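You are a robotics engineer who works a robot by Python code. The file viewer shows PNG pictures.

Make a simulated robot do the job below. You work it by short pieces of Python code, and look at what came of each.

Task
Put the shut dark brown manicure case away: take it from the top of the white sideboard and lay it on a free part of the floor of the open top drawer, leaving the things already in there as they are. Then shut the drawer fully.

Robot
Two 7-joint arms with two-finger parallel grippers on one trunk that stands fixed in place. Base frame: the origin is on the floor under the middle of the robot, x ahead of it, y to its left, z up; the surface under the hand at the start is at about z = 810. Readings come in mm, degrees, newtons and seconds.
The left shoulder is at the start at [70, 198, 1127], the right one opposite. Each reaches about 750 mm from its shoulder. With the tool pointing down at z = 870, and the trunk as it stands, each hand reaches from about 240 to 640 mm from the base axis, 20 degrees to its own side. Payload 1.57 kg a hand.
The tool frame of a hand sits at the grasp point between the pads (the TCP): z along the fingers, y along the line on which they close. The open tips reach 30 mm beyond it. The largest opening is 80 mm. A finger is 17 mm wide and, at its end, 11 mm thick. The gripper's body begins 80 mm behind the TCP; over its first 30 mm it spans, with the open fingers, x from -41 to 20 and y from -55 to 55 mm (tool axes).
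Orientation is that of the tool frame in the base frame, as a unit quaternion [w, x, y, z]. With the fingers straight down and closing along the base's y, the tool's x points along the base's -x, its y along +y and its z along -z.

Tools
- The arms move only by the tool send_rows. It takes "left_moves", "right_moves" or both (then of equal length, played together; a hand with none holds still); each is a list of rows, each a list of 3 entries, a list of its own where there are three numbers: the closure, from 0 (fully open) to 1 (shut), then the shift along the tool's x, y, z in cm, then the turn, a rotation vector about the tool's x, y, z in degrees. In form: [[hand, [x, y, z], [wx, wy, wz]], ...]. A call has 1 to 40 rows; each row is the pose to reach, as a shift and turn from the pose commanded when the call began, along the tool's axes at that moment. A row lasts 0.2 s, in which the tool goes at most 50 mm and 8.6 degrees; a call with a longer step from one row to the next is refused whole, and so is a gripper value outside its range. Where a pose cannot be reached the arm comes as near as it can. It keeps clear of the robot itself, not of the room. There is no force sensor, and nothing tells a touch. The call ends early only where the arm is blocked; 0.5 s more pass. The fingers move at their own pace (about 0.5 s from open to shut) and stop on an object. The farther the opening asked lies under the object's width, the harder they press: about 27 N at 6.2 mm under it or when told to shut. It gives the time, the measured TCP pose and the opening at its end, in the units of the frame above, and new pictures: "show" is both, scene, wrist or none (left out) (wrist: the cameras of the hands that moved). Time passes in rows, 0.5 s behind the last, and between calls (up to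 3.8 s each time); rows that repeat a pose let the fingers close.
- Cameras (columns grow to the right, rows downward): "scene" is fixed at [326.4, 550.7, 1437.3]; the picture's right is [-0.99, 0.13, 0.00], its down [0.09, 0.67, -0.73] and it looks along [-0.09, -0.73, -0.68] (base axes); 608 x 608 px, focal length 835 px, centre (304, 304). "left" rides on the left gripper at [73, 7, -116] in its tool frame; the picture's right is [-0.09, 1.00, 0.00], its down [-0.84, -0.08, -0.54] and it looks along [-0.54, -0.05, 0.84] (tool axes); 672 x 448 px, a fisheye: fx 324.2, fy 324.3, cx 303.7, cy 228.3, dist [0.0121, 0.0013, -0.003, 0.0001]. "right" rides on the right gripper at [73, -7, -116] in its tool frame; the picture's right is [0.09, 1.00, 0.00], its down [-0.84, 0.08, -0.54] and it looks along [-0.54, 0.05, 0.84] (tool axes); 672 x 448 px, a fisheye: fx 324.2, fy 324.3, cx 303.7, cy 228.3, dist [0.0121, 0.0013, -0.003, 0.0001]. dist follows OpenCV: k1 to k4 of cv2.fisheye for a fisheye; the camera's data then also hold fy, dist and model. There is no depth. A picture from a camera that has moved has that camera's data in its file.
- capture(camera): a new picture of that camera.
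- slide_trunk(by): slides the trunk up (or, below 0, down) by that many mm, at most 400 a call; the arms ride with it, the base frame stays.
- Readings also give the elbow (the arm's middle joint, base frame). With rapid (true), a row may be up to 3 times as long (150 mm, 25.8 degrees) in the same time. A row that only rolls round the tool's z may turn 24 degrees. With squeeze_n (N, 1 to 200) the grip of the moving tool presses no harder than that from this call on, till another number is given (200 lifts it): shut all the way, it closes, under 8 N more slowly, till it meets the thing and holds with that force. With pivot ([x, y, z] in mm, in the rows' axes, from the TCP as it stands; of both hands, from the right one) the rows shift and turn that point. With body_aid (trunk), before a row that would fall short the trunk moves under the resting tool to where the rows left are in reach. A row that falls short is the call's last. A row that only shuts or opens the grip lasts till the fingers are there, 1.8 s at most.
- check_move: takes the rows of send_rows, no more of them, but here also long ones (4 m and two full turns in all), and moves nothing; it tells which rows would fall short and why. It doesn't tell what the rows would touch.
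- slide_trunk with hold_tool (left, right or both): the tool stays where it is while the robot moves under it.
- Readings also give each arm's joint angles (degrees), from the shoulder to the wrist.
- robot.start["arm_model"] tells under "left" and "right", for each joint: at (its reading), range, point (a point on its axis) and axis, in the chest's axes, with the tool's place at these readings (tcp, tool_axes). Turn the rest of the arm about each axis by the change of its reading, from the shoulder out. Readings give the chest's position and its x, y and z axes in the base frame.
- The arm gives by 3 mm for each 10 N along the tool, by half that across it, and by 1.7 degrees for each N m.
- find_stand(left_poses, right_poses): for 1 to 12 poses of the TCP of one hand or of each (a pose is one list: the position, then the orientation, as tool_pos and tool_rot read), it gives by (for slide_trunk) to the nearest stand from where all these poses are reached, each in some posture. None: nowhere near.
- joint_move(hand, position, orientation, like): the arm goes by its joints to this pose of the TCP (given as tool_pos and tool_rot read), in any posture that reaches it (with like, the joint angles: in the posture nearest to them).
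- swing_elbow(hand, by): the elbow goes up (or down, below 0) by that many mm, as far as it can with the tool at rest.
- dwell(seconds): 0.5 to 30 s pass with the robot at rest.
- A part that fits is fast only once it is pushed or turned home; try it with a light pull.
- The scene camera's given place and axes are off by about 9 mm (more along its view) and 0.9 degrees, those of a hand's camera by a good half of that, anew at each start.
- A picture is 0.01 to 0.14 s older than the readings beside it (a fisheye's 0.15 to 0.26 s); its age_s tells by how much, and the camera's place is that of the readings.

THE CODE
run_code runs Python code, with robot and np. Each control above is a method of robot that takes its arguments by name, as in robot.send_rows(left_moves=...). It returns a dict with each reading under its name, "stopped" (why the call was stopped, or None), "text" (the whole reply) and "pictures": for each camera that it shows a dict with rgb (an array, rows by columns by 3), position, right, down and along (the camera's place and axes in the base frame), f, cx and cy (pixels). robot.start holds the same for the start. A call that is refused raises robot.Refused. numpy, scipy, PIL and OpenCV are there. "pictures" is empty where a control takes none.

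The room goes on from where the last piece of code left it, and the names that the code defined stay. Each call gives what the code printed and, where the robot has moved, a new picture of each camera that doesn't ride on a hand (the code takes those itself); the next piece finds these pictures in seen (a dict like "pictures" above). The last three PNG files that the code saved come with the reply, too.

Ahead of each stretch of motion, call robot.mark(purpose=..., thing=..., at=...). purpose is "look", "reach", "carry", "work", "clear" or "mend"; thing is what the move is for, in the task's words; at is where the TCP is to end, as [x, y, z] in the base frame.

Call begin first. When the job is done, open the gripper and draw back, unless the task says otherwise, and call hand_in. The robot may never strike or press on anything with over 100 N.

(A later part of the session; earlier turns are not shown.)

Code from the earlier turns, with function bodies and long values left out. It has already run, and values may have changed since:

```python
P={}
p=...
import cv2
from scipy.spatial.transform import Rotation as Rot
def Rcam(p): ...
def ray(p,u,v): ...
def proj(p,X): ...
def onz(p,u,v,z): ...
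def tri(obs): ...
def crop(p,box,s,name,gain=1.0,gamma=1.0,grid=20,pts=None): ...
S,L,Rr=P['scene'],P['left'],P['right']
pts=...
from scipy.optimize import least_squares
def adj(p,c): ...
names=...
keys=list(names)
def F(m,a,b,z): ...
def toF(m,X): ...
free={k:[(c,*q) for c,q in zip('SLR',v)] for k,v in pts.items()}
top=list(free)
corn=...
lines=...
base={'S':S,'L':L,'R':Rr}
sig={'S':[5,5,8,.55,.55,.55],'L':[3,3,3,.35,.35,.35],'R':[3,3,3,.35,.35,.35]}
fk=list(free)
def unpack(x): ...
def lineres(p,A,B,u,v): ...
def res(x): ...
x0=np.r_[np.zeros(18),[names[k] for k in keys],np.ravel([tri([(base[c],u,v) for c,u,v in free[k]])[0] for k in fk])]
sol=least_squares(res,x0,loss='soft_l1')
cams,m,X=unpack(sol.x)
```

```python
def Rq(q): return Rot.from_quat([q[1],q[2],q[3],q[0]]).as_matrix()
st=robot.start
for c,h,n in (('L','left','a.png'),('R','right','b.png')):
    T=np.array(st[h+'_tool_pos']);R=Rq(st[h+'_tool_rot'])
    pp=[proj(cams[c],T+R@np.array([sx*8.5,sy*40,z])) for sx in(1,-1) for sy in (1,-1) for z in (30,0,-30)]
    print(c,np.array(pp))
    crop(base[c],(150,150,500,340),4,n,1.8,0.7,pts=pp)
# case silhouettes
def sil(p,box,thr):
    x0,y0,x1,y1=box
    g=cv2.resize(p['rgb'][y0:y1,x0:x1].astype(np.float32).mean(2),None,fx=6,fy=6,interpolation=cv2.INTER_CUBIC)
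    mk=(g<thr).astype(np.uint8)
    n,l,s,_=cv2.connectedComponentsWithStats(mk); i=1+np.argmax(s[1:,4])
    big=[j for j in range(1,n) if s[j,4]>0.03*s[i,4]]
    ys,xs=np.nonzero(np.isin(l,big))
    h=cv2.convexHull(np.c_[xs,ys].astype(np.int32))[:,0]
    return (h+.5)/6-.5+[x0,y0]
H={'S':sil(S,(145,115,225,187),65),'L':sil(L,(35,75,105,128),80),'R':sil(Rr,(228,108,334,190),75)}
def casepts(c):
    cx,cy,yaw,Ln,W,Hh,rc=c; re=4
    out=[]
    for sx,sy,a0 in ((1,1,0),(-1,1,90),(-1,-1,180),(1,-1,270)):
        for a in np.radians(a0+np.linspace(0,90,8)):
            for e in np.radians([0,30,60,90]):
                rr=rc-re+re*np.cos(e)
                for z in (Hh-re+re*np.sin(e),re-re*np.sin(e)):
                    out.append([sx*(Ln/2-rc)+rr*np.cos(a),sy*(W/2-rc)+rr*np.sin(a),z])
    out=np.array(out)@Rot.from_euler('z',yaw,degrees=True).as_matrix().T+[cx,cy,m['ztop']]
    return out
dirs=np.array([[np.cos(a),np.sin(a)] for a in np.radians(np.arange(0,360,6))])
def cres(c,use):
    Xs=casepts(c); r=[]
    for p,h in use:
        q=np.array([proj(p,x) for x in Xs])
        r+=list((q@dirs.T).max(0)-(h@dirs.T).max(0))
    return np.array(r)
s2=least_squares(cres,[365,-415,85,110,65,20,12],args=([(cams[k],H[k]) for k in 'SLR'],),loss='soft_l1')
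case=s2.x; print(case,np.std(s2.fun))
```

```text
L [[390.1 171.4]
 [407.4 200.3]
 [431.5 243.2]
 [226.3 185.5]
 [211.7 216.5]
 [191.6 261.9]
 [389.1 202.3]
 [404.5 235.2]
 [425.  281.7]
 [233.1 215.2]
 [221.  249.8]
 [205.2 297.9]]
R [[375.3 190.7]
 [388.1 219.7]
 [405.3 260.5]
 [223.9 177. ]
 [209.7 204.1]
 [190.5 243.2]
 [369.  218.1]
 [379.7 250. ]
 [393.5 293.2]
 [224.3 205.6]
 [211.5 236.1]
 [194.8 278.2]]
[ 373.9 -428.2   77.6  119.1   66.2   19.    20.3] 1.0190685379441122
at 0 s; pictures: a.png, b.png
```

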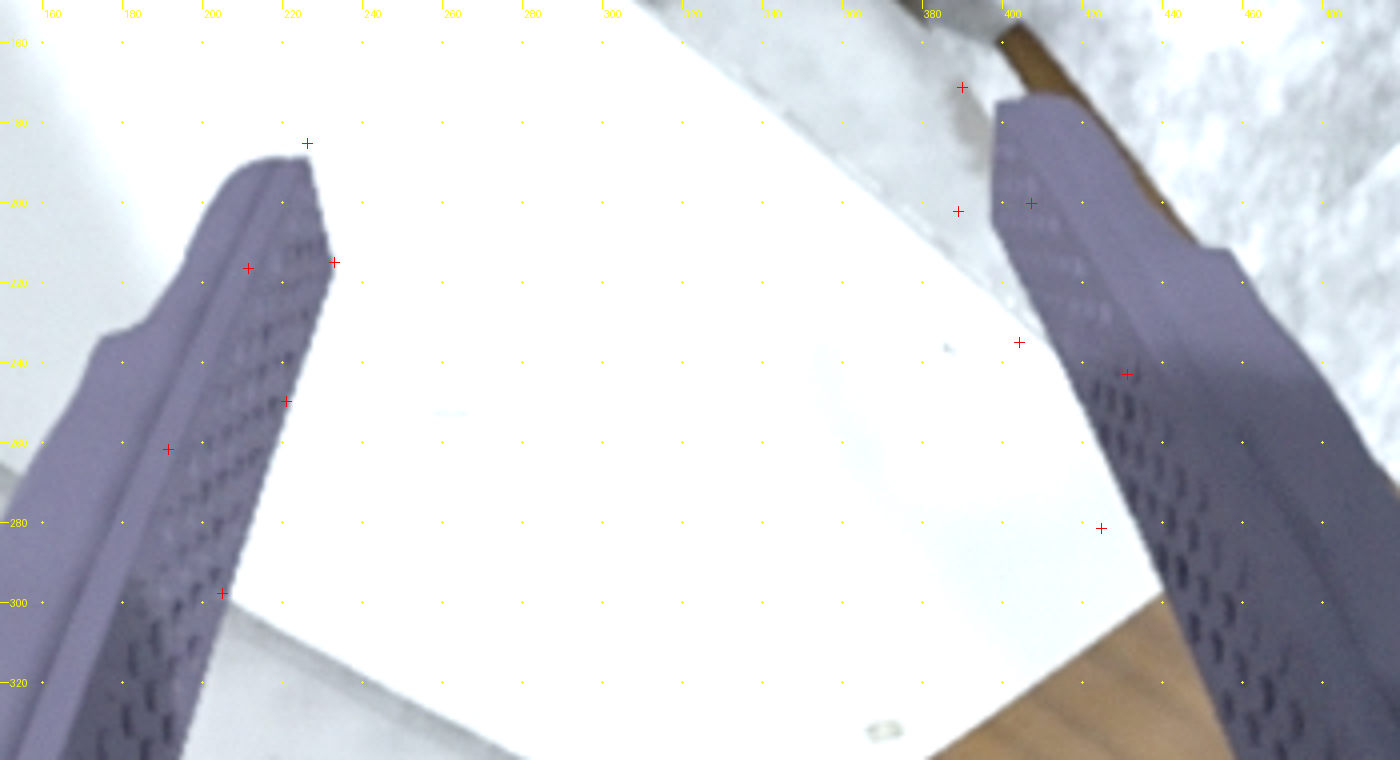

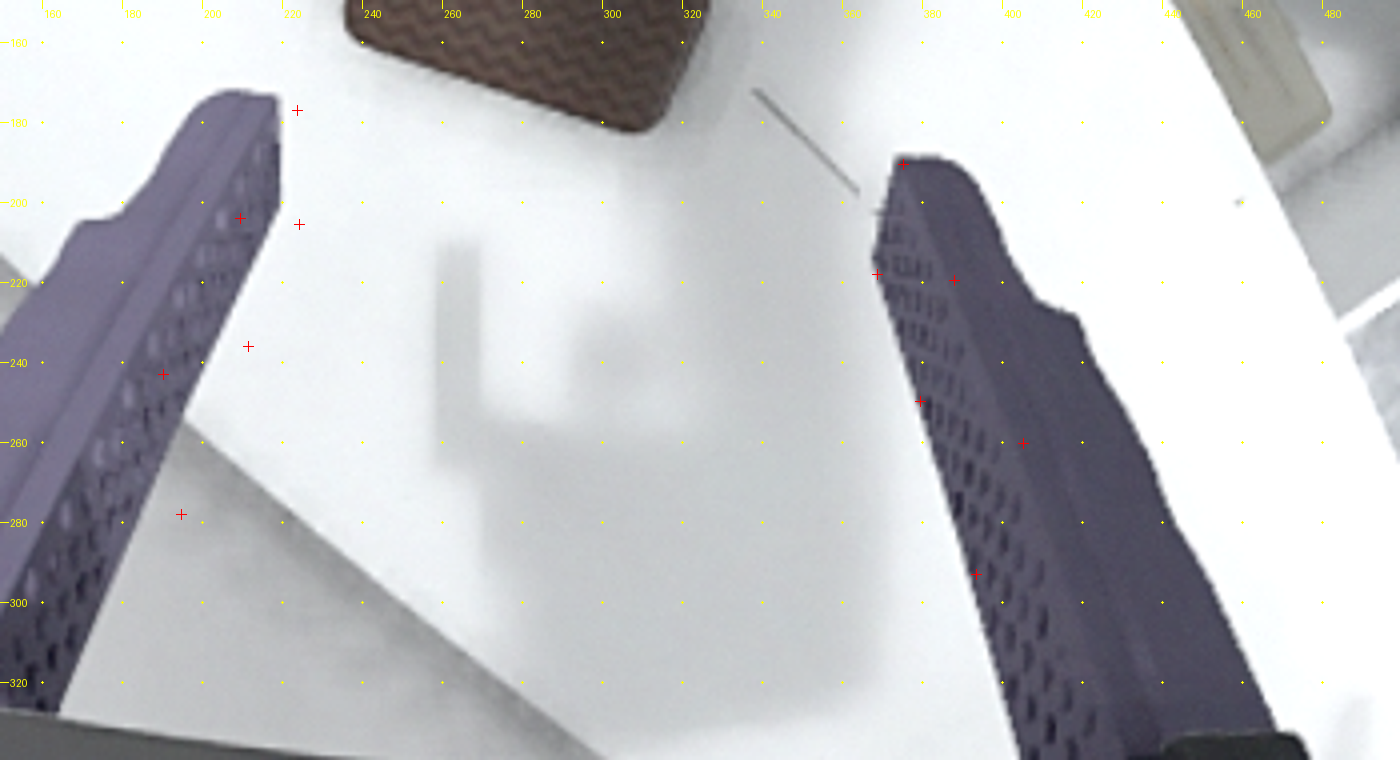

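```python
tips={'L':[(1,1,398.3,174.8),(-1,1,397.3,204),(1,-1,226.5,188.7),(-1,-1,232.7,216)],
      'R':[(1,1,373.2,188.7),(-1,1,367.5,214),(1,-1,218.8,173.5),(-1,-1,219.3,201)]}
sig={'S':[5,5,10,.55,.55,.55],'L':[3,3,6,.35,.35,.35],'R':[3,3,6,.35,.35,.35]}
def res2(x):
    r=list(res(x[:-3])); cams,m,X=unpack(x[:-3]); hw,hy,zt=x[-3:]
    for c,h in (('L','left'),('R','right')):
        T=np.array(st[h+'_tool_pos']);R=Rq(st[h+'_tool_rot'])
        for sx,sy,u,v in tips[c]:
            r+=list((proj(cams[c],T+R@np.array([sx*hw,sy*hy,zt]))-[u,v])/0.8)
    r+=[(hw-8.5)/.7,(hy-40)/.5,(zt-30)/.7]
    return np.array(r)
sol2=least_squares(res2,np.r_[sol.x,8.5,40,30],loss='soft_l1')
cams,m,X=unpack(sol2.x[:-3]); corr=dict(zip('SLR',sol2.x[:18].reshape(3,6)))
print(np.round(sol2.x[:18].reshape(3,6),2).tolist(),sol2.x[-3:]); print({k:round(float(v),1) for k,v in m.items()})
for k in X: print(k,X[k],toF(m,X[k]))
print(res2(sol2.x))
s2=least_squares(cres,case,args=([(cams[k],H[k]) for k in 'SLR'],),loss='soft_l1')
case=s2.x; print(case,np.std(s2.fun))
for k,n,box,s in (('S','a.png',(140,110,230,190),9),('L','b.png',(30,70,110,135),10),('R','c.png',(225,105,340,195),8)):
    q=np.array([proj(cams[k],x) for x in casepts(case)]); h=cv2.convexHull(q.astype(np.float32))[:,0]
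    crop(base[k],box,s,n,1.5,0.7,pts=h,grid=0)
```

```text
[[-4.89, 2.92, 5.0, -0.06, -0.46, 0.04], [-4.02, -2.62, 10.06, 0.14, 0.02, -0.0], [3.65, 1.56, -5.68, 0.39, 0.42, -0.62]] [ 7.8 40.2 29.9]
{'yaw': 45.0, 'ztop': 810.2, 'bedge': -399.0, 'bfo': -156.7, 'bfi': -173.9, 'aL': 377.9, 'aR': 14.0, 'zft': 766.6, 'zfb': 566.3, 'aiL': 352.2, 'aiR': 39.2, 'zfl': 603.7, 'bback': -504.4, 'zside': 717.6, 'tside': 12.0, 'bdoor': -400.6, 'zunder': 795.0}
scrA [ 403.  -353.3  810.2] [  35.2 -534.8  810.2]
scrB [ 448.1 -297.5  810.1] [ 106.5 -527.2  810.1]
sp1 [ 337.1 -234.2  810.2] [  72.8 -404.   810.2]
sp2 [ 354.5 -259.9  810.2] [  66.9 -434.4  810.2]
sp3 [ 317.2 -286.5  810.2] [  21.7 -426.9  810.2]
sp4 [ 422.3 -162.6  810.2] [ 183.7 -413.6  810.2]
ob [ 451.  -116.7  623.6] [ 236.4 -401.4  623.6]
b1 [ 474.6 -110.4  623. ] [ 257.6 -413.7  623. ]
b2 [456.9 -92.8 623.8] [ 257.5 -388.6  623.8]
b3 [476.4 -90.9 623.1] [ 272.6 -401.2  623.1]
spot [347.  100.3 666.2] [ 316.3 -174.4  666.2]
[-1.   0.6  0.5 -0.1 -0.8  0.1 -1.3 -0.9  1.7  0.4  0.1 -0.   1.2  0.5
 -0.9  1.1  1.2 -1.8 -0.2  0.1 -0.5 -0.4  0.2  0.2  0.3 -0.4  0.5  0.3
  0.2  0.2 -0.1  0.1 -0.1  0.1  0.1  0.1  0.1 -0.2 -0.3  0.3  0.3  0.
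  0.1  0.2 -0.1  0.2 -0.4  0.2 -0.2 -0.2  0.1 -0.3  0.1 -0.   0.   0.2
 -0.1 -0.  -0.  -0.1  0.2 -0.   0.   0.3  0.   0.   0.   0.   0.  -0.
 -0.   0.  -0.1 -0.1  0.1  0.1  0.   0.1 -0.2  0.3 -0.3  0.1 -0.3 -2.
 -1.   0.7 -0.2  1.   0.4 -0.  -0.5 -0.3  0.1 -0.  -1.   0.3 -0.7  0.2
  0.9 -0.1 -0.2  0.5  0.7 -0.6 -0.2 -0.8  0.6 -0.1  0.5 -0.3  1.3 -1.7
  1.9 -0.7  0.4 -0.7  0.2 -0.4  0.5 -1.7 -0.1  0.8 -0.3  0.5 -0.4  0.3
  0.2 -0.5 -0.3 -0.2 -0.   0.1 -0.  -0.8  0.1 -0.1  0.6  0.1 -0.4 -0.
  0.7 -0.5  0.6 -0.7 -0.7  0.1  1.2  0.   0.   0.   0.1 -0.4 -0.5 -0.3
  0.  -0.2  0.3  1.   0.2 -0.2  0.   0.2 -0.1  0.6 -0.  -0.5 -1.1  0.4
 -0.1]
[ 376.8 -427.2   78.   119.    65.9   18.    20.1] 0.9923301370947006
at 0 s; pictures: a.png, b.png, c.png
```

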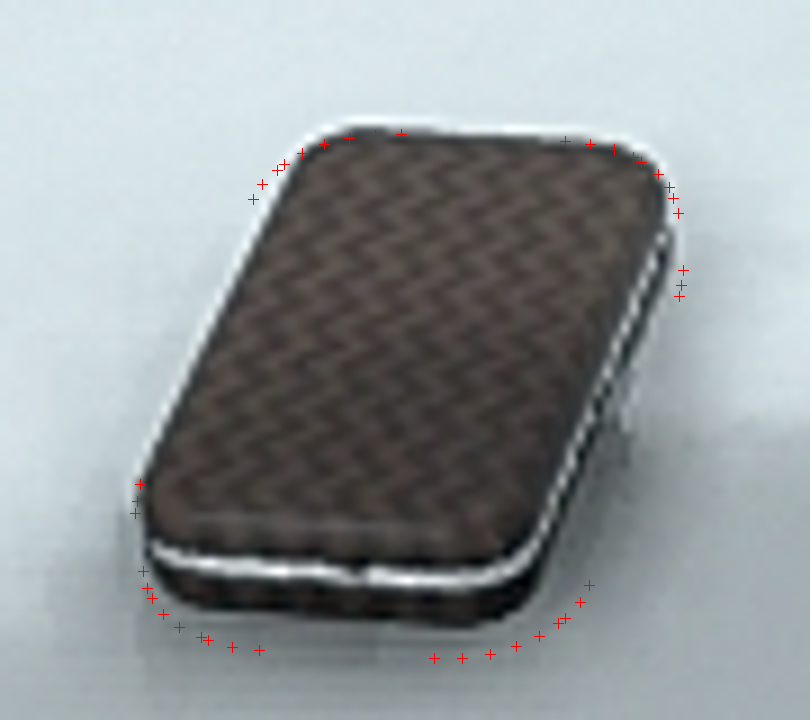

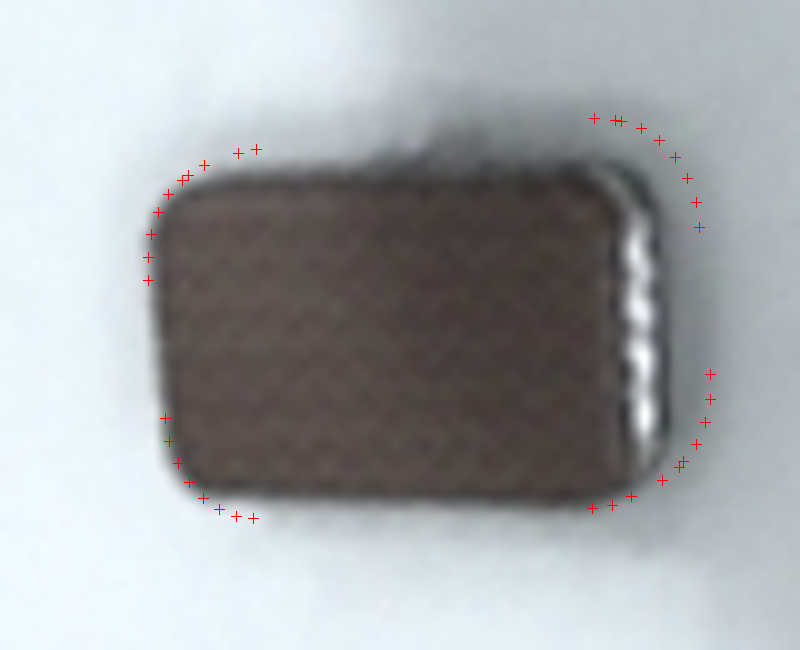

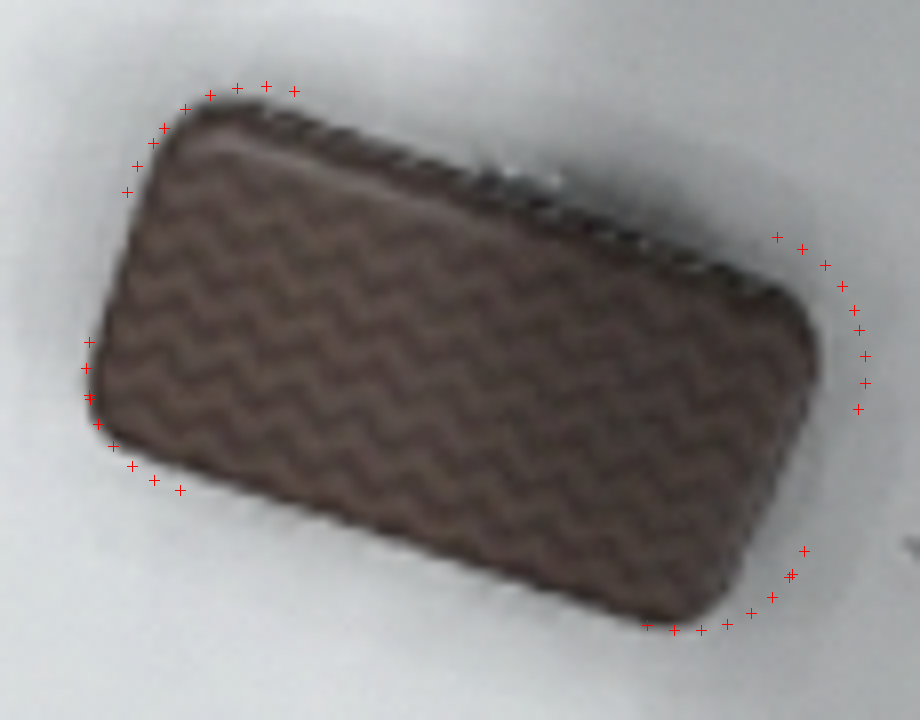

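```python
print(S['rgb'][170:186,178].mean(1), S['rgb'][145,158:170].mean(1)); print(L['rgb'][80:92,84].mean(1),L['rgb'][115:124,70].mean(1)); print(Rr['rgb'][130:142,312].mean(1),Rr['rgb'][165:176,270].mean(1))
def fromcrop(pp,box,s): return np.array(pp)/s-.5+box[:2]
H={'S':fromcrop([(143,505),(150,482),(297,165),(320,140),(360,128),(600,140),(645,158),(668,200),(674,245),(670,265),(543,575),(520,608),(480,627),(440,626),(200,610),(165,592),(148,560)],(140,110),9),
'L':fromcrop([(150,240),(160,205),(190,182),(230,174),(600,163),(640,178),(664,215),(672,420),(662,470),(635,497),(590,508),(220,501),(187,488),(168,450)],(30,70),10),
'R':fromcrop([(88,390),(92,360),(160,150),(185,115),(225,100),(260,103),(770,280),(805,305),(822,355),(815,390),(735,575),(705,613),(670,626),(640,622),(130,455),(100,432)],(225,105),8)}
s2=least_squares(cres,case,args=([(cams[k],H[k]) for k in 'SLR'],),loss='soft_l1')
case=s2.x; print(case,np.std(s2.fun))
for k,n,box,s in (('S','a.png',(140,110,230,190),9),('L','b.png',(30,70,110,135),10),('R','c.png',(225,105,340,195),8)):
    q=np.array([proj(cams[k],x) for x in casepts(case)]); h=cv2.convexHull(q.astype(np.float32))[:,0]
    crop(base[k],box,s,n,2.2,0.7,pts=h,grid=0)
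```

```text
[22.3 17.3  7.7 59.7 89.3 18.3 10.  10.7  7.7 46.3 49.3 46.  55.3 54.
 63.7 74. ] [134.7 129.7 128.7 129.3 139.7 140.3  35.   28.3  36.   30.   24.   21.7]
[84.3 77.  70.3 66.  60.3 47.7 35.7 26.  18.3 20.  22.  21.7] [ 29.7  30.7  33.   31.   33.   60.7 102.  113.7 124. ]
[62.3 54.3 46.3 41.3 40.  39.  26.7 21.7 28.  14.  13.  15.3] [ 22.7  24.7  27.7  29.7  24.3  30.7  65.3  90.7 104.7 109.3 111. ]
[ 377.4 -430.8   75.2  108.2   57.6   19.4   10.6] 0.2901205070884448
at 0 s; pictures: a.png, b.png, c.png
```

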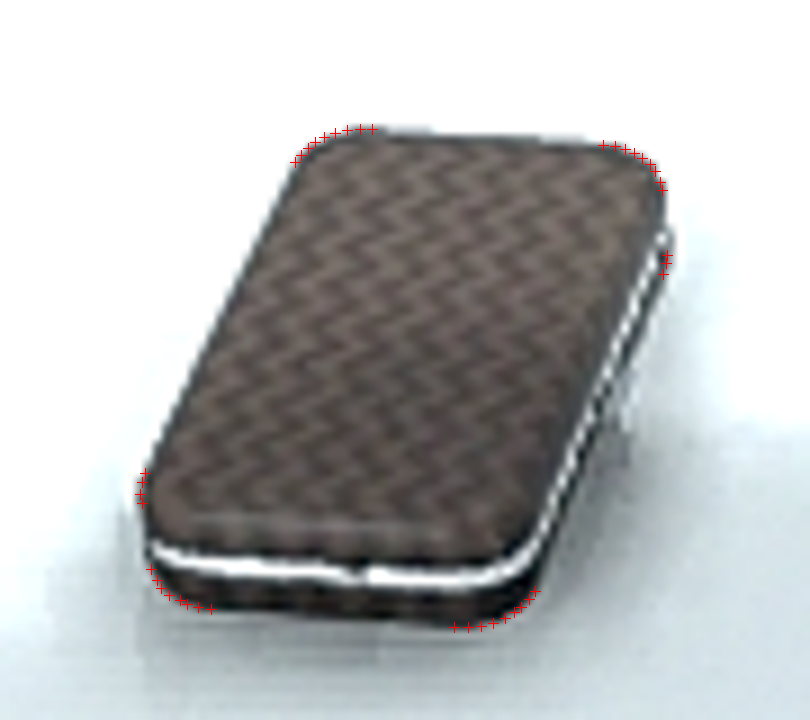

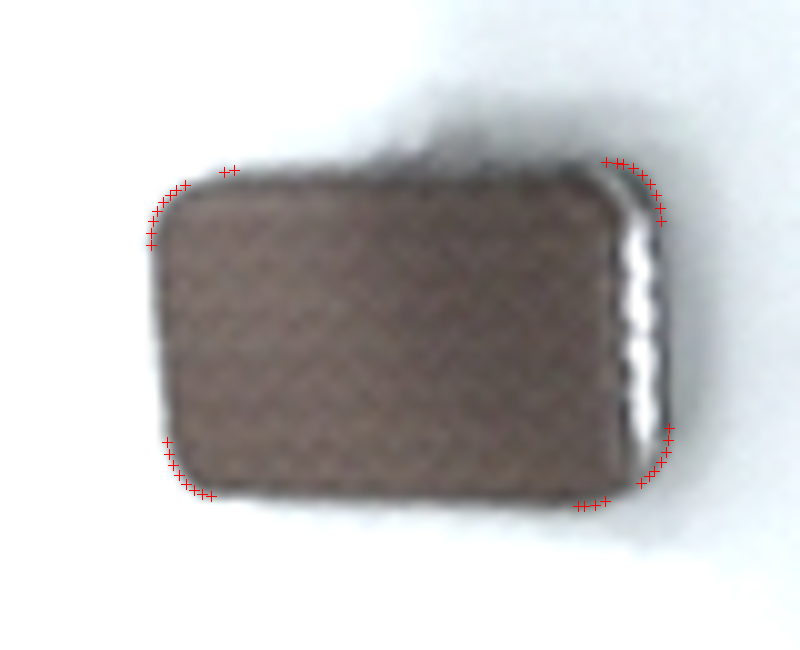

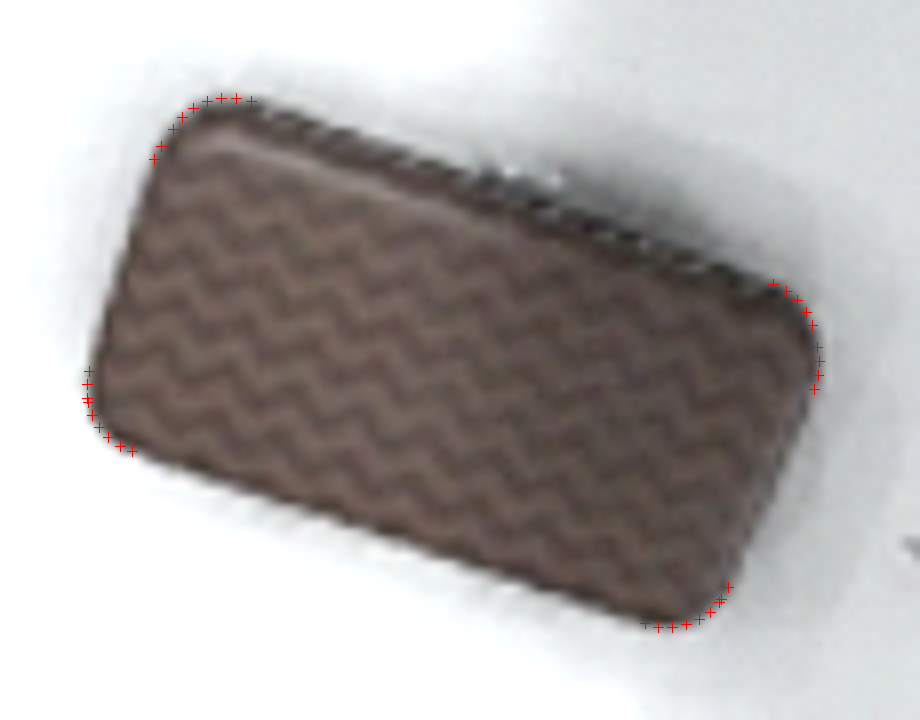

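```python
cc=np.array([case[0],case[1],m['ztop']]); ul=np.array([np.cos(np.radians(case[2])),np.sin(np.radians(case[2])),0]); uw=np.array([-ul[1],ul[0],0])
for c,u,v in (('R',283.5,125.5),('R',295.5,127.5),('L',66,85.5),('L',75,84),('S',209,152),('S',208.5,158)):
    q=onz(cams[c],u,v,820)-cc; print('clasp',c,round(q@ul,1),round(q@uw,1))
for n,z,pp in (('remote',622,[(237.5,79),(249,65.5),(301,105.5),(289,120)]),('box',612,[(258,64),(272,47),(322,83),(307,101)])):
    print(n,[toF(m,onz(cams['L'],u,v,z)) for u,v in pp])
def Rdown(heading,tilt=0,tdir=-45):
    h=np.radians(heading); x=np.array([np.cos(h),np.sin(h),0]); z=np.array([0,0,-1.]); R=np.stack([x,np.cross(z,x),z],1)
    d=np.array([np.cos(np.radians(tdir)),np.sin(np.radians(tdir)),0])
    return Rot.from_rotvec(np.cross(z,d)*np.radians(tilt)).as_matrix()@R
def quat(R):
    q=Rot.from_matrix(R).as_quat(); return [q[3],q[0],q[1],q[2]]
cmd={'right':(np.array(st['right_tool_pos']),Rq(st['right_tool_rot'])),'left':(np.array(st['left_tool_pos']),Rq(st['left_tool_rot']))}
def rows(poses,hand='right',frm=None):
    T0,R0=frm or cmd[hand]
    return [[float(g),[float(v) for v in R0.T@(np.array(T)-T0)/10],[float(v) for v in Rot.from_matrix(R0.T@R).as_rotvec(degrees=True)]] for g,T,R in poses]
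G=cc-ul*21+[0,0,33]
route=[(0,G+[0,0,70],Rdown(255.2)),(0,G,Rdown(255.2)),(1,G+[0,0,50],Rdown(255.2)),(1,F(m,140,-270,890),Rdown(225)),(1,F(m,140,-270,637),Rdown(225)),
(0,F(m,140,-270,830),Rdown(225)),(1,F(m,196,-110,830),Rdown(225)),(1,F(m,196,-115,760),Rdown(225,15)),(1,F(m,196,-385,755),Rdown(225,30))]
r=robot.check_move(right_moves=rows(route)); print(r)
```

```text
clasp R -7.8 31.6
clasp R 6.9 34.2
clasp L -6.4 30.9
clasp L 14.5 33.2
clasp S -0.8 32.4
clasp S 13.6 35.0
remote [array([ 178.9, -416.2,  622. ]), array([ 180.9, -379.4,  622. ]), array([ 317.2, -379.4,  622. ]), array([ 317.8, -419.7,  622. ])]
box [array([ 192.9, -367.1,  612. ]), array([ 193.4, -321.6,  612. ]), array([ 320.4, -315.6,  612. ]), array([ 321.7, -365.3,  612. ])]
{'stopped': None, 'text': 'right hand would fall short: row 4, 5, 8 (row 4: joint 4 at its end (1 is at the shoulder); short by 184.0 mm and 15.0 degrees; another posture of the arm reaches the last pose; with body_aid the robot looks for a place from which the rows are in reach)', 'right hand would fall short': 'row 4, 5, 8 (row 4: joint 4 at its end (1 is at the shoulder); short by 184.0 mm and 15.0 degrees; another posture of the arm reaches the last pose; with body_aid the robot looks for a place from which the rows are in reach)', 'pictures': {}}
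at 0 s; pictures: scene
```

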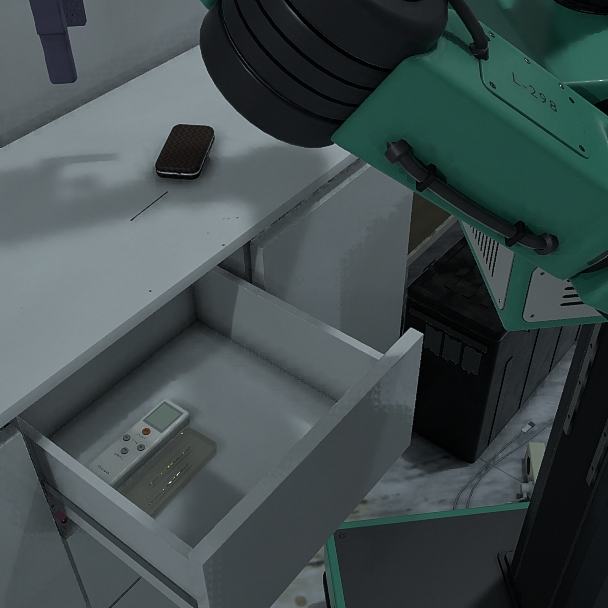

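```python
AM=st['arm_model']
def fk(h,q,chest=None):
    M=AM[h]; R=np.eye(3); t=np.zeros(3); P_=[];A_=[]
    for i in range(7):
        p=np.array(M['point'][i]);a=np.array(M['axis'][i]); a=a/np.linalg.norm(a)
        P_.append(R@p+t);A_.append(R@a)
        Ri=Rot.from_rotvec(a*np.radians(q[i]-M['at'][i])).as_matrix()
        t=t+R@(p-Ri@p); R=R@Ri
    C=np.array(chest if chest is not None else st['chest position']); CA=np.array(st['chest axes']).T
    return C+CA@(R@np.array(M['tcp'])+t), CA@R@np.array(M['tool_axes']).T, C+np.array(P_)@CA.T, np.array(A_)@CA.T
T,R,PP,AA=fk('right',AM['right']['at']); print(T,R.round(3),PP)
for h in ('right',):
  for j4 in (2,60,90,116,130,144):
    q=list(AM[h]['at']);q[3]=j4
    T,R,PP,AA=fk(h,q); print(j4,np.linalg.norm(PP[5]-PP[1]),np.linalg.norm(PP[3]-PP[1]),np.linalg.norm(PP[5]-PP[3]))
def ik(h,T,R,q0,chest=None,w=0.02,qref=None):
    lo,hi=np.array(AM[h]['range']).T
    qref=np.array(q0 if qref is None else qref)
    def f(q):
        t,r,_,_=fk(h,q,chest)
        return np.r_[t-T,Rot.from_matrix(r@R.T).as_rotvec(degrees=True)*3,w*(q-qref)]
    s=least_squares(f,np.clip(q0,lo+.01,hi-.01),bounds=(lo,hi))
    return s.x,np.linalg.norm(s.fun[:6])
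from scipy.spatial.transform import Slerp
def sim(route,h='right',dz=0,q=None,frm=None,n=5):
    q=np.array(q if q is not None else AM[h]['at']); T0,R0=frm or cmd[h]; ch=np.array(st['chest position'])+[0,0,dz]
    for g,T,R in route:
        for s in np.linspace(0,1,n+1)[1:]:
            Ri=R0@Rot.from_rotvec(Rot.from_matrix(R0.T@R).as_rotvec()*s).as_matrix()
            q,e=ik(h,T0+(T-T0)*s,Ri,q,ch)
        PP=fk(h,q,ch)[2]
        print(T,'q',q,'err',round(e,1),'elbow',PP[3],'wrist',PP[5]); T0,R0=T,R
    return q
sim(route)
```

```text
[ 317.2 -411.1 1092. ] [[-1. -0.  0.]
 [-0.  1. -0.]
 [-0. -0. -1.]] [[  70.  -133.2 1126.6]
 [  70.  -198.1 1126.6]
 [  48.5 -260.1 1162.6]
 [  24.  -408.4 1256.4]
 [ 115.8 -406.5 1282.1]
 [ 317.  -411.  1302. ]
 [ 317.1 -411.  1247. ]]
2 539.6436310784042 251.3679940144321 296.532781395773
60 515.8505670809616 251.3679940144321 296.53346846809666
90 451.6885393544666 251.3679940144321 296.5334990818193
116 371.5195460429023 251.3679940144321 296.53325058033437
130 320.5092125836145 251.3679940144321 296.53308121080613
144 265.1424882662113 251.3679940144321 296.5329398171586
[ 372.1 -451.1  913.2] q [ 21.8 101.9 -29.2 111.5  97.8 -79.6 -59.5] err 0.0 elbow [  78.5 -445.4 1171. ] wrist [ 372.1 -451.1 1123.2]
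[ 372.1 -451.1  843.2] q [ 16.7  96.2 -34.4 109.6  89.8 -71.4 -58.3] err 0.0 elbow [  88.8 -448.1 1144.2] wrist [ 372.1 -451.1 1053.2]
[ 372.1 -451.1  893.2] q [ 20.4 100.7 -31.  111.4  95.8 -76.8 -59.2] err 0.0 elbow [  81.1 -446.2 1165.3] wrist [ 372.1 -451.1 1103.2]
[289.9 -91.9 890. ] q [  46.5   41.9  -59.9  144.    73.1 -115.    45.9] err 16.4 elbow [ 226.2 -347.1  997.8] wrist [ 313.1  -80.8 1097.5]
[289.9 -91.9 637. ] q [ 15.8  38.  -74.1 111.6  25.5 -79.6  26.2] err 0.0 elbow [ 135.4 -330.7  923.3] wrist [289.9 -91.9 847. ]
[289.9 -91.9 830. ] q [  21.5   38.9  -56.1  144.    44.1 -115.    33.2] err 0.9 elbow [ 161.  -337.   937.9] wrist [ 291.   -91.4 1039.6]
[216.4  60.8 830. ] q [  40.5   10.5  -86.9  131.9   46.4 -115.    64.8] err 0.0 elbow [ 233.9 -216.2  936.9] wrist [ 216.4   60.8 1040. ]
[219.9  57.3 760. ] q [  41.7    5.2 -103.5  118.    34.1 -112.8   68.2] err 0.0 elbow [ 232.3 -193.7  934.7] wrist [181.5  95.7 962.9]
[ 410.8 -133.7  755. ] q [  56.9   38.2 -101.7  116.7   28.9  -95.8   43.4] err 0.0 elbow [ 245.4 -331.2 1005.4] wrist [336.6 -59.4 936.9]
at 0 s; pictures: none, as the robot has not moved
```

```python
G=cc+ul*20+[0,0,33]; RG=Rdown(case[2]+180); print(G)
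q=sim([(0,G+[0,0,45],RG),(0,G,RG)])
for dz in (100,130):
    print('dz',dz)
    route=[(1,F(m,150,-278,880),Rdown(225)),(1,F(m,150,-278,637),Rdown(225)),
    (0,F(m,150,-278,800),Rdown(225)),(1,F(m,190,-170,825),Rdown(225,10)),(1,F(m,196,-105,800),Rdown(225,20)),(1,F(m,196,-110,760),Rdown(225,25)),(1,F(m,196,-380,760),Rdown(225,25)),(1,F(m,196,-300,860),Rdown(225,15))]
    sim(route,dz=dz,q=q,frm=(G+[0,0,dz],RG))
print(robot.find_stand(right_poses=[[list(map(float,T)),list(map(float,quat(R)))] for g,T,R in route]))
```

```text
[ 382.5 -411.5  843.2]
[ 382.5 -411.5  888.2] q [ 17.   95.3 -25.1 116.   91.  -80.5 -51.2] err 0.0 elbow [  90.9 -447.9 1144.7] wrist [ 382.5 -411.4 1098.2]
[ 382.5 -411.5  843.2] q [ 13.6  91.1 -28.3 114.2  84.8 -76.1 -50.8] err 0.0 elbow [  95.9 -448.1 1124.1] wrist [ 382.5 -411.4 1053.2]
dz 100
[302.6 -90.5 880. ] q [  20.    40.   -61.   135.6   37.9 -105.1   29. ] err 0.0 elbow [ 153.6 -340.  1036.7] wrist [ 302.7  -90.5 1090. ]
[302.6 -90.5 637. ] q [ 14.7  25.3 -75.2  82.   23.2 -63.1  19.7] err 0.0 elbow [ 137.2 -280.7  998.9] wrist [302.7 -90.5 847. ]
[302.6 -90.5 800. ] q [ 16.5  39.1 -67.3 122.4  29.7 -91.2  25.5] err 0.0 elbow [ 140.  -335.8 1028.3] wrist [ 302.7  -90.5 1010. ]
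[254.6  14.1 825. ] q [  18.4   16.   -83.6  116.2   12.8 -108.3   40.8] err 0.0 elbow [ 151.3 -240.3  992.5] wrist [ 228.8   39.9 1031.8]
[212.8  64.3 800. ] q [  16.7    1.3  -96.4   98.6    3.9 -110.9   50.3] err 0.0 elbow [ 139.2 -176.3  985.9] wrist [162.1 115.1 997.3]
[216.4  60.8 760. ] q [  16.8   -1.1 -100.4   87.     1.9 -105.4   53. ] err 0.0 elbow [ 137.1 -166.1  986.5] wrist [153.7 123.6 950.3]
[ 407.3 -130.1  760. ] q [ 31.5  31.2 -83.8  97.   14.1 -85.2  30.7] err 0.0 elbow [ 191.9 -303.7 1033.8] wrist [344.6 -67.3 950.3]
[350.7 -73.5 860. ] q [  31.5   31.   -76.3  121.8   25.5 -105.9   33.3] err 0.0 elbow [ 194.8 -303.8 1035.7] wrist [ 312.3  -35.1 1062.8]
dz 130
[302.6 -90.5 880. ] q [  16.6   39.1  -61.9  130.9   33.1 -100.8   26.2] err 0.0 elbow [ 142.4 -336.5 1059.6] wrist [ 302.7  -90.5 1090. ]
[302.6 -90.5 637. ] q [ 14.2  20.2 -74.8  71.2  22.7 -57.4  17.3] err 0.0 elbow [ 137.  -259.2 1022.2] wrist [302.7 -90.5 847. ]
[302.6 -90.5 800. ] q [ 14.1  36.9 -67.3 116.3  26.7 -86.8  23.3] err 0.0 elbow [ 132.7 -327.7 1050.6] wrist [ 302.7  -90.5 1010. ]
[254.6  14.1 825. ] q [  14.9   15.4  -82.7  110.3    9.  -102.9   38.3] err 0.0 elbow [ 137.3 -238.1 1017.7] wrist [ 228.8   39.9 1031.8]
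[212.8  64.3 800. ] q [  13.     0.9  -94.8   91.8   -0.3 -105.    48.1] err 0.0 elbow [ 124.2 -174.2 1012.3] wrist [162.1 115.1 997.3]
[216.4  60.8 760. ] q [ 13.1  -2.5 -98.6  78.7  -1.9 -99.1  51.5] err 0.0 elbow [ 122.5 -159.7 1013.8] wrist [153.7 123.6 950.3]
[ 407.3 -130.1  760. ] q [ 28.1  27.8 -82.3  89.2  10.9 -80.5  29.7] err 0.0 elbow [ 183.6 -290.3 1052.2] wrist [344.6 -67.3 950.3]
[350.7 -73.5 860. ] q [  27.2   29.7  -75.7  116.6   20.7 -101.6   30.9] err 0.0 elbow [ 181.4 -298.3 1054.7] wrist [ 312.3  -35.1 1062.8]
Traceback (most recent call last):
  File "code11", line 9, in <module>
    print(robot.find_stand(right_poses=[[list(map(float,T)),list(map(float,quat(R)))] for g,T,R in route]))
          ~~~~~~~~~~~~~~~~^^^^^^^^^^^^^^^^^^^^^^^^^^^^^^^^^^^^^^^^^^^^^^^^^^^^^^^^^^^^^^^^^^^^^^^^^^^^^^^^
Refused: a pose must be a list of 7 entries
at 0 s; pictures: none, as the robot has not moved
```

```python
from scipy.interpolate import CubicSpline, PchipInterpolator
def path(way,n,hand='right',g0=0,ease=True):
    # way: list of (u,g,T,R), u in (0,1]; smooth curve through them from the commanded pose
    T0,R0=cmd[hand]
    us=[0]+[w[0] for w in way]
    Y=[np.r_[g0,T0,0,0,0]]+[np.r_[w[1],w[2],Rot.from_matrix(R0.T@w[3]).as_rotvec()] for w in way]
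    f=PchipInterpolator(us,np.array(Y))
    t=np.arange(1,n+1)/n
    if ease: t=0.5*(t+(1-np.cos(np.pi*t))/2) if ease=='half' else (1-np.cos(np.pi*t))/2
    return [(float(np.clip(y[0],0,1)),y[1:4],R0@Rot.from_rotvec(y[4:]).as_matrix()) for y in f(t)]
def steps(ps,hand='right'):
    T0,R0=cmd[hand]; out=[]
    for g,T,R in ps:
        out.append((np.linalg.norm(T-T0),Rot.from_matrix(R0.T@R).magnitude()*57.3)); T0,R0=T,R
    return np.array(out)
def go(ps,hand='right',**kw):
    r=robot.send_rows(**{hand+'_moves':rows(ps,hand)},**kw)
    cmd[hand]=(np.array(ps[-1][1]),ps[-1][2])
    print(r['text']); 
    print('err',np.array(r[hand+'_tool_pos'])-cmd[hand][0],Rot.from_matrix(Rq(r[hand+'_tool_rot'])@cmd[hand][1].T).as_rotvec(degrees=True))
    return r
ps=path([(0.8,0,G+[-4,0,85],Rdown(case[2]+180-5)),(1,0,G+[0,0,45],RG)],13,ease='half')
print(steps(ps).max(0)); ck=robot.check_move(right_moves=rows(ps)); print(ck['text'])
assert 'fall short' not in ck['text'] or 'no ' in ck['text'].lower()
robot.mark(purpose='reach',thing='dark brown manicure case',at=[float(v) for v in G])
r=go(ps)
def look(c):
    p=robot.capture(camera=c)['pictures'][c]; return adj(p,corr[c[0].upper()])
p=look('right')
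q=np.array([proj(p,x) for x in casepts(case)]); h=cv2.convexHull(q.astype(np.float32))[:,0]
tp=[proj(p,G+RG@np.array([sx*8,sy*40,30])) for sx in (1,-1) for sy in (1,-1)]
crop(p,(0,0,672,448),2,'a.png',1.4,0.75,pts=list(h)+tp,grid=0)
```

```text
[21.   9.3]
every row is in reach
Traceback (most recent call last):
  File "code12", line 27, in <module>
    r=go(ps)
  File "code12", line 18, in go
    r=robot.send_rows(**{hand+'_moves':rows(ps,hand)},**kw)
Refused: row 3 steps farther than a row can; nothing moved
at 0 s; pictures: scene
```

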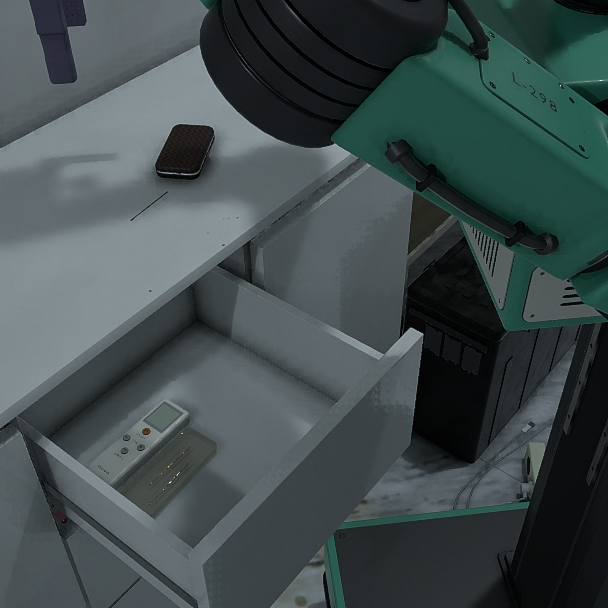

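```python
ps=path([(1,0,G+[0,0,45],RG)],13,ease='half')
print(steps(ps).max(0)); ck=robot.check_move(right_moves=rows(ps)); print(ck['text'])
assert ck['text']=='every row is in reach' and steps(ps)[:,1].max()<8.5
robot.mark(purpose='reach',thing='dark brown manicure case',at=[float(v) for v in G])
r=go(ps)
def look(c):
    p=robot.capture(camera=c)['pictures'][c]; return adj(p,corr[c[0].upper()])
p=look('right')
q=np.array([proj(p,x) for x in casepts(case)]); h=cv2.convexHull(q.astype(np.float32))[:,0]
tp=[proj(p,G+RG@np.array([sx*8,sy*40,30])) for sx in (1,-1) for sy in (1,-1)]
crop(p,(0,0,672,448),2,'a.png',1.4,0.75,pts=list(h)+tp,grid=0)
```

```text
[21.   7.4]
every row is in reach
t: 3.2
left_tool_pos: [431.0, -28.8, 1193.3]
left_tool_rot: [0.0, -0.001, 1.0, 0.001]
left_grip_width: 79.9
left_joint angles: [123.8, 4.2, -77.3, 66.6, 117.7, -115.2, 72.6]
left_elbow: [273.5, 188.4, 1271.6]
right_tool_pos: [382.5, -411.6, 888.4]
right_tool_rot: [0.001, -0.612, 0.791, 0.001]
right_grip_width: 80.0
right_joint angles: [18.9, 96.0, -27.0, 116.7, 91.5, -80.2, -51.2]
right_elbow: [90.2, -449.7, 1147.8]
right joints allow a turn about the tool's z of: [220.0, -120.0]
trunk travel left (down, up): [-700.0, 240.0]
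chest position: [2.5, -1.4, 1126.3]
chest axes: [[1.0, 0.0, -0.0022], [0.0, 1.0, 0.0015], [0.0022, -0.0015, 1.0]]
err [-0.  -0.1  0.2] [ 0.2 -0.   0.2]
at 3 s; pictures: scene, a.png
```

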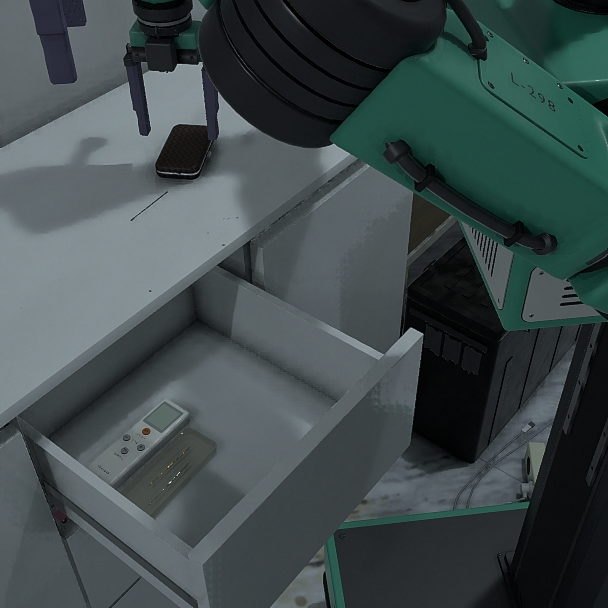

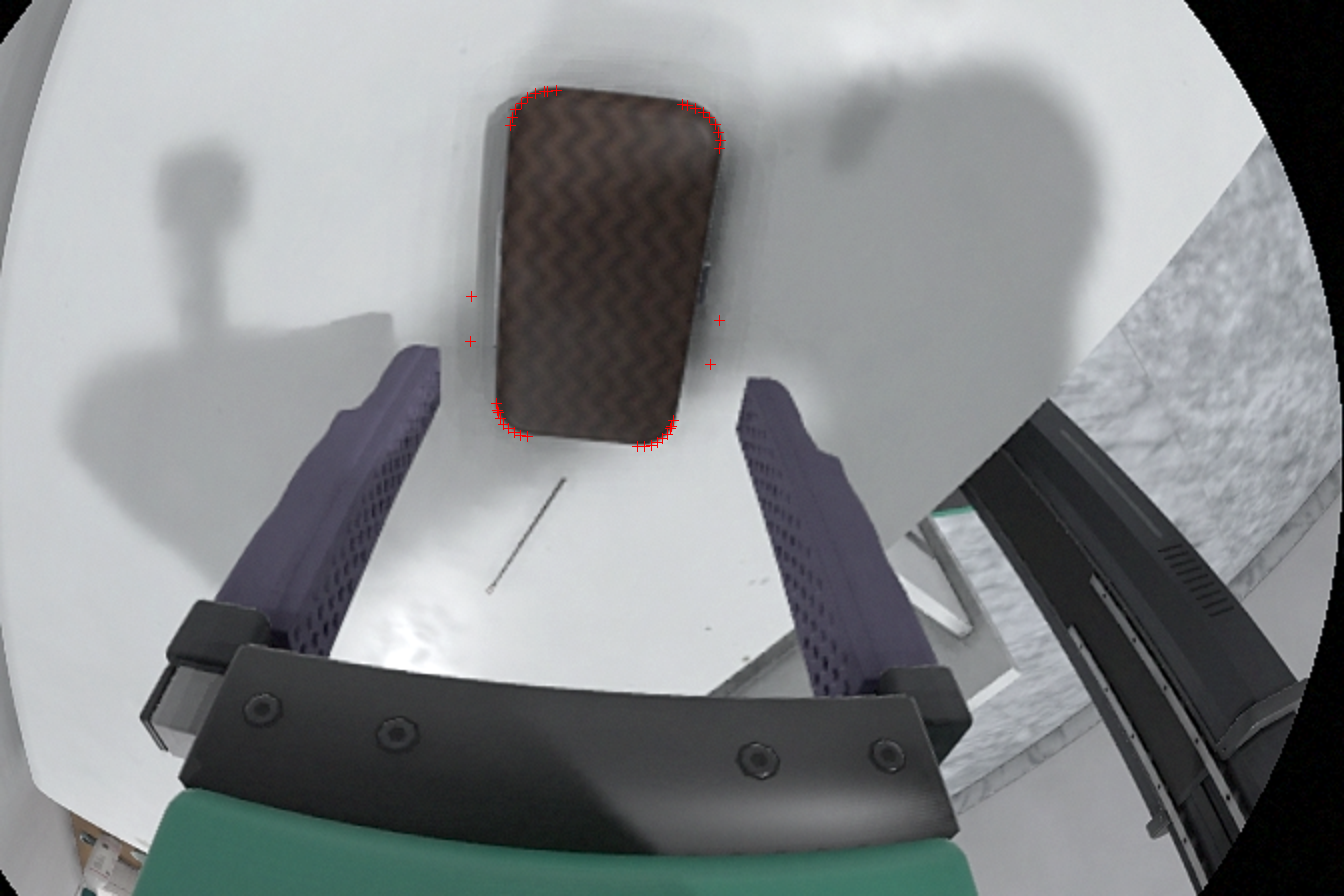

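```python
ps=path([(1,0,G,RG)],4,ease='half')+[(0,G,RG),(1,G,RG)]
r=go(ps)
p=look('right')
q=np.array([proj(p,x) for x in casepts(case)]); h=cv2.convexHull(q.astype(np.float32))[:,0]
crop(p,(0,0,672,448),2,'a.png',1.4,0.75,pts=list(h),grid=0)
pg=p
```

```text
t: 6.2
left_tool_pos: [431.4, -29.0, 1193.1]
left_tool_rot: [-0.001, -0.001, 1.0, 0.001]
left_grip_width: 79.9
left_joint angles: [123.8, 4.2, -77.3, 66.5, 117.7, -115.2, 72.6]
left_elbow: [273.5, 188.4, 1271.6]
right_tool_pos: [383.8, -411.3, 844.7]
right_tool_rot: [0.001, -0.61, 0.792, 0.001]
right_grip_width: 59.9
right_joint angles: [15.3, 92.5, -30.2, 115.4, 85.8, -75.4, -50.3]
right_elbow: [96.4, -448.3, 1130.9]
right joints allow a turn about the tool's z of: [220.0, -120.0]
trunk travel left (down, up): [-700.0, 240.0]
chest position: [3.0, -2.2, 1125.9]
chest axes: [[1.0, 0.0, -0.0025], [0.0, 1.0, 0.0017], [0.0025, -0.0017, 1.0]]
err [1.3 0.2 1.5] [ 0.2 -0.  -0. ]
at 6 s; pictures: scene, a.png
```

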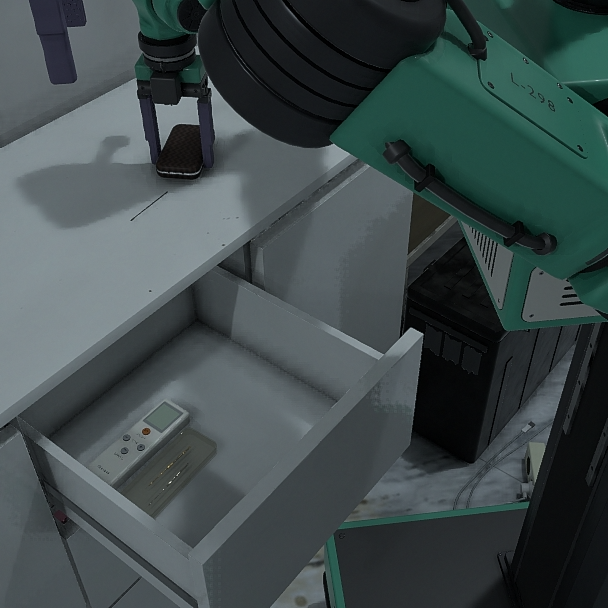

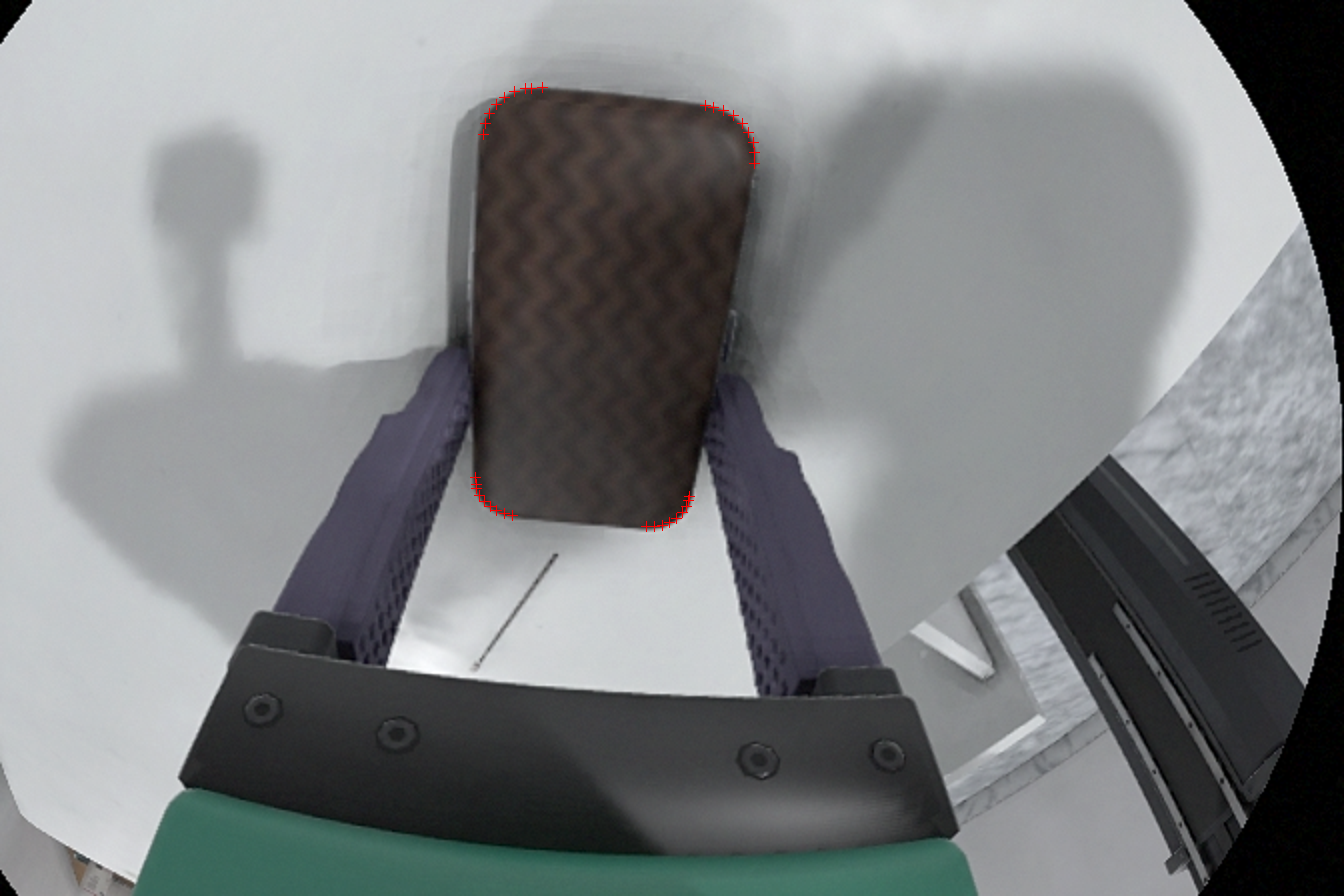

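```python
Tg=np.array(r['right_tool_pos']); Rg=Rq(r['right_tool_rot'])
caseT=(casepts(case)-Tg)@Rg   # case in tool frame
PL=F(m,150,-278,m['zfl']+Tg[2]-m['ztop'])
robot.mark(purpose='carry',thing='dark brown manicure case',at=[float(v) for v in PL])
r=robot.slide_trunk(by=120); print(r['text'])
p=look('right')
T=np.array(r['right_tool_pos']);R=Rq(r['right_tool_rot'])
q=np.array([proj(p,T+R@x) for x in caseT]); h=cv2.convexHull(q.astype(np.float32))[:,0]
crop(p,(0,0,672,448),2,'a.png',1.4,0.75,pts=list(h),grid=0)
pl=look('left'); crop(pl,(0,0,672,448),2,'b.png',1.2,0.8,grid=0)
```

```text
t: 8.2
left_tool_pos: [433.1, -29.2, 1313.0]
left_tool_rot: [-0.001, -0.001, 1.0, 0.001]
left_grip_width: 79.9
left_joint angles: [123.7, 4.2, -77.0, 66.4, 117.5, -115.4, 72.6]
left_elbow: [274.1, 191.7, 1388.6]
right_tool_pos: [384.2, -411.7, 964.7]
right_tool_rot: [0.0, -0.61, 0.792, 0.002]
right_grip_width: 59.9
right_joint angles: [15.1, 92.5, -29.9, 115.2, 85.9, -75.4, -50.4]
right_elbow: [96.5, -449.9, 1248.4]
trunk travel left (down, up): [-820.0, 120.0]
chest position: [3.5, -2.8, 1246.3]
chest axes: [[1.0, 0.0, -0.0028], [0.0, 1.0, 0.0017], [0.0028, -0.0017, 1.0]]
at 8 s; pictures: scene, a.png, b.png
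```

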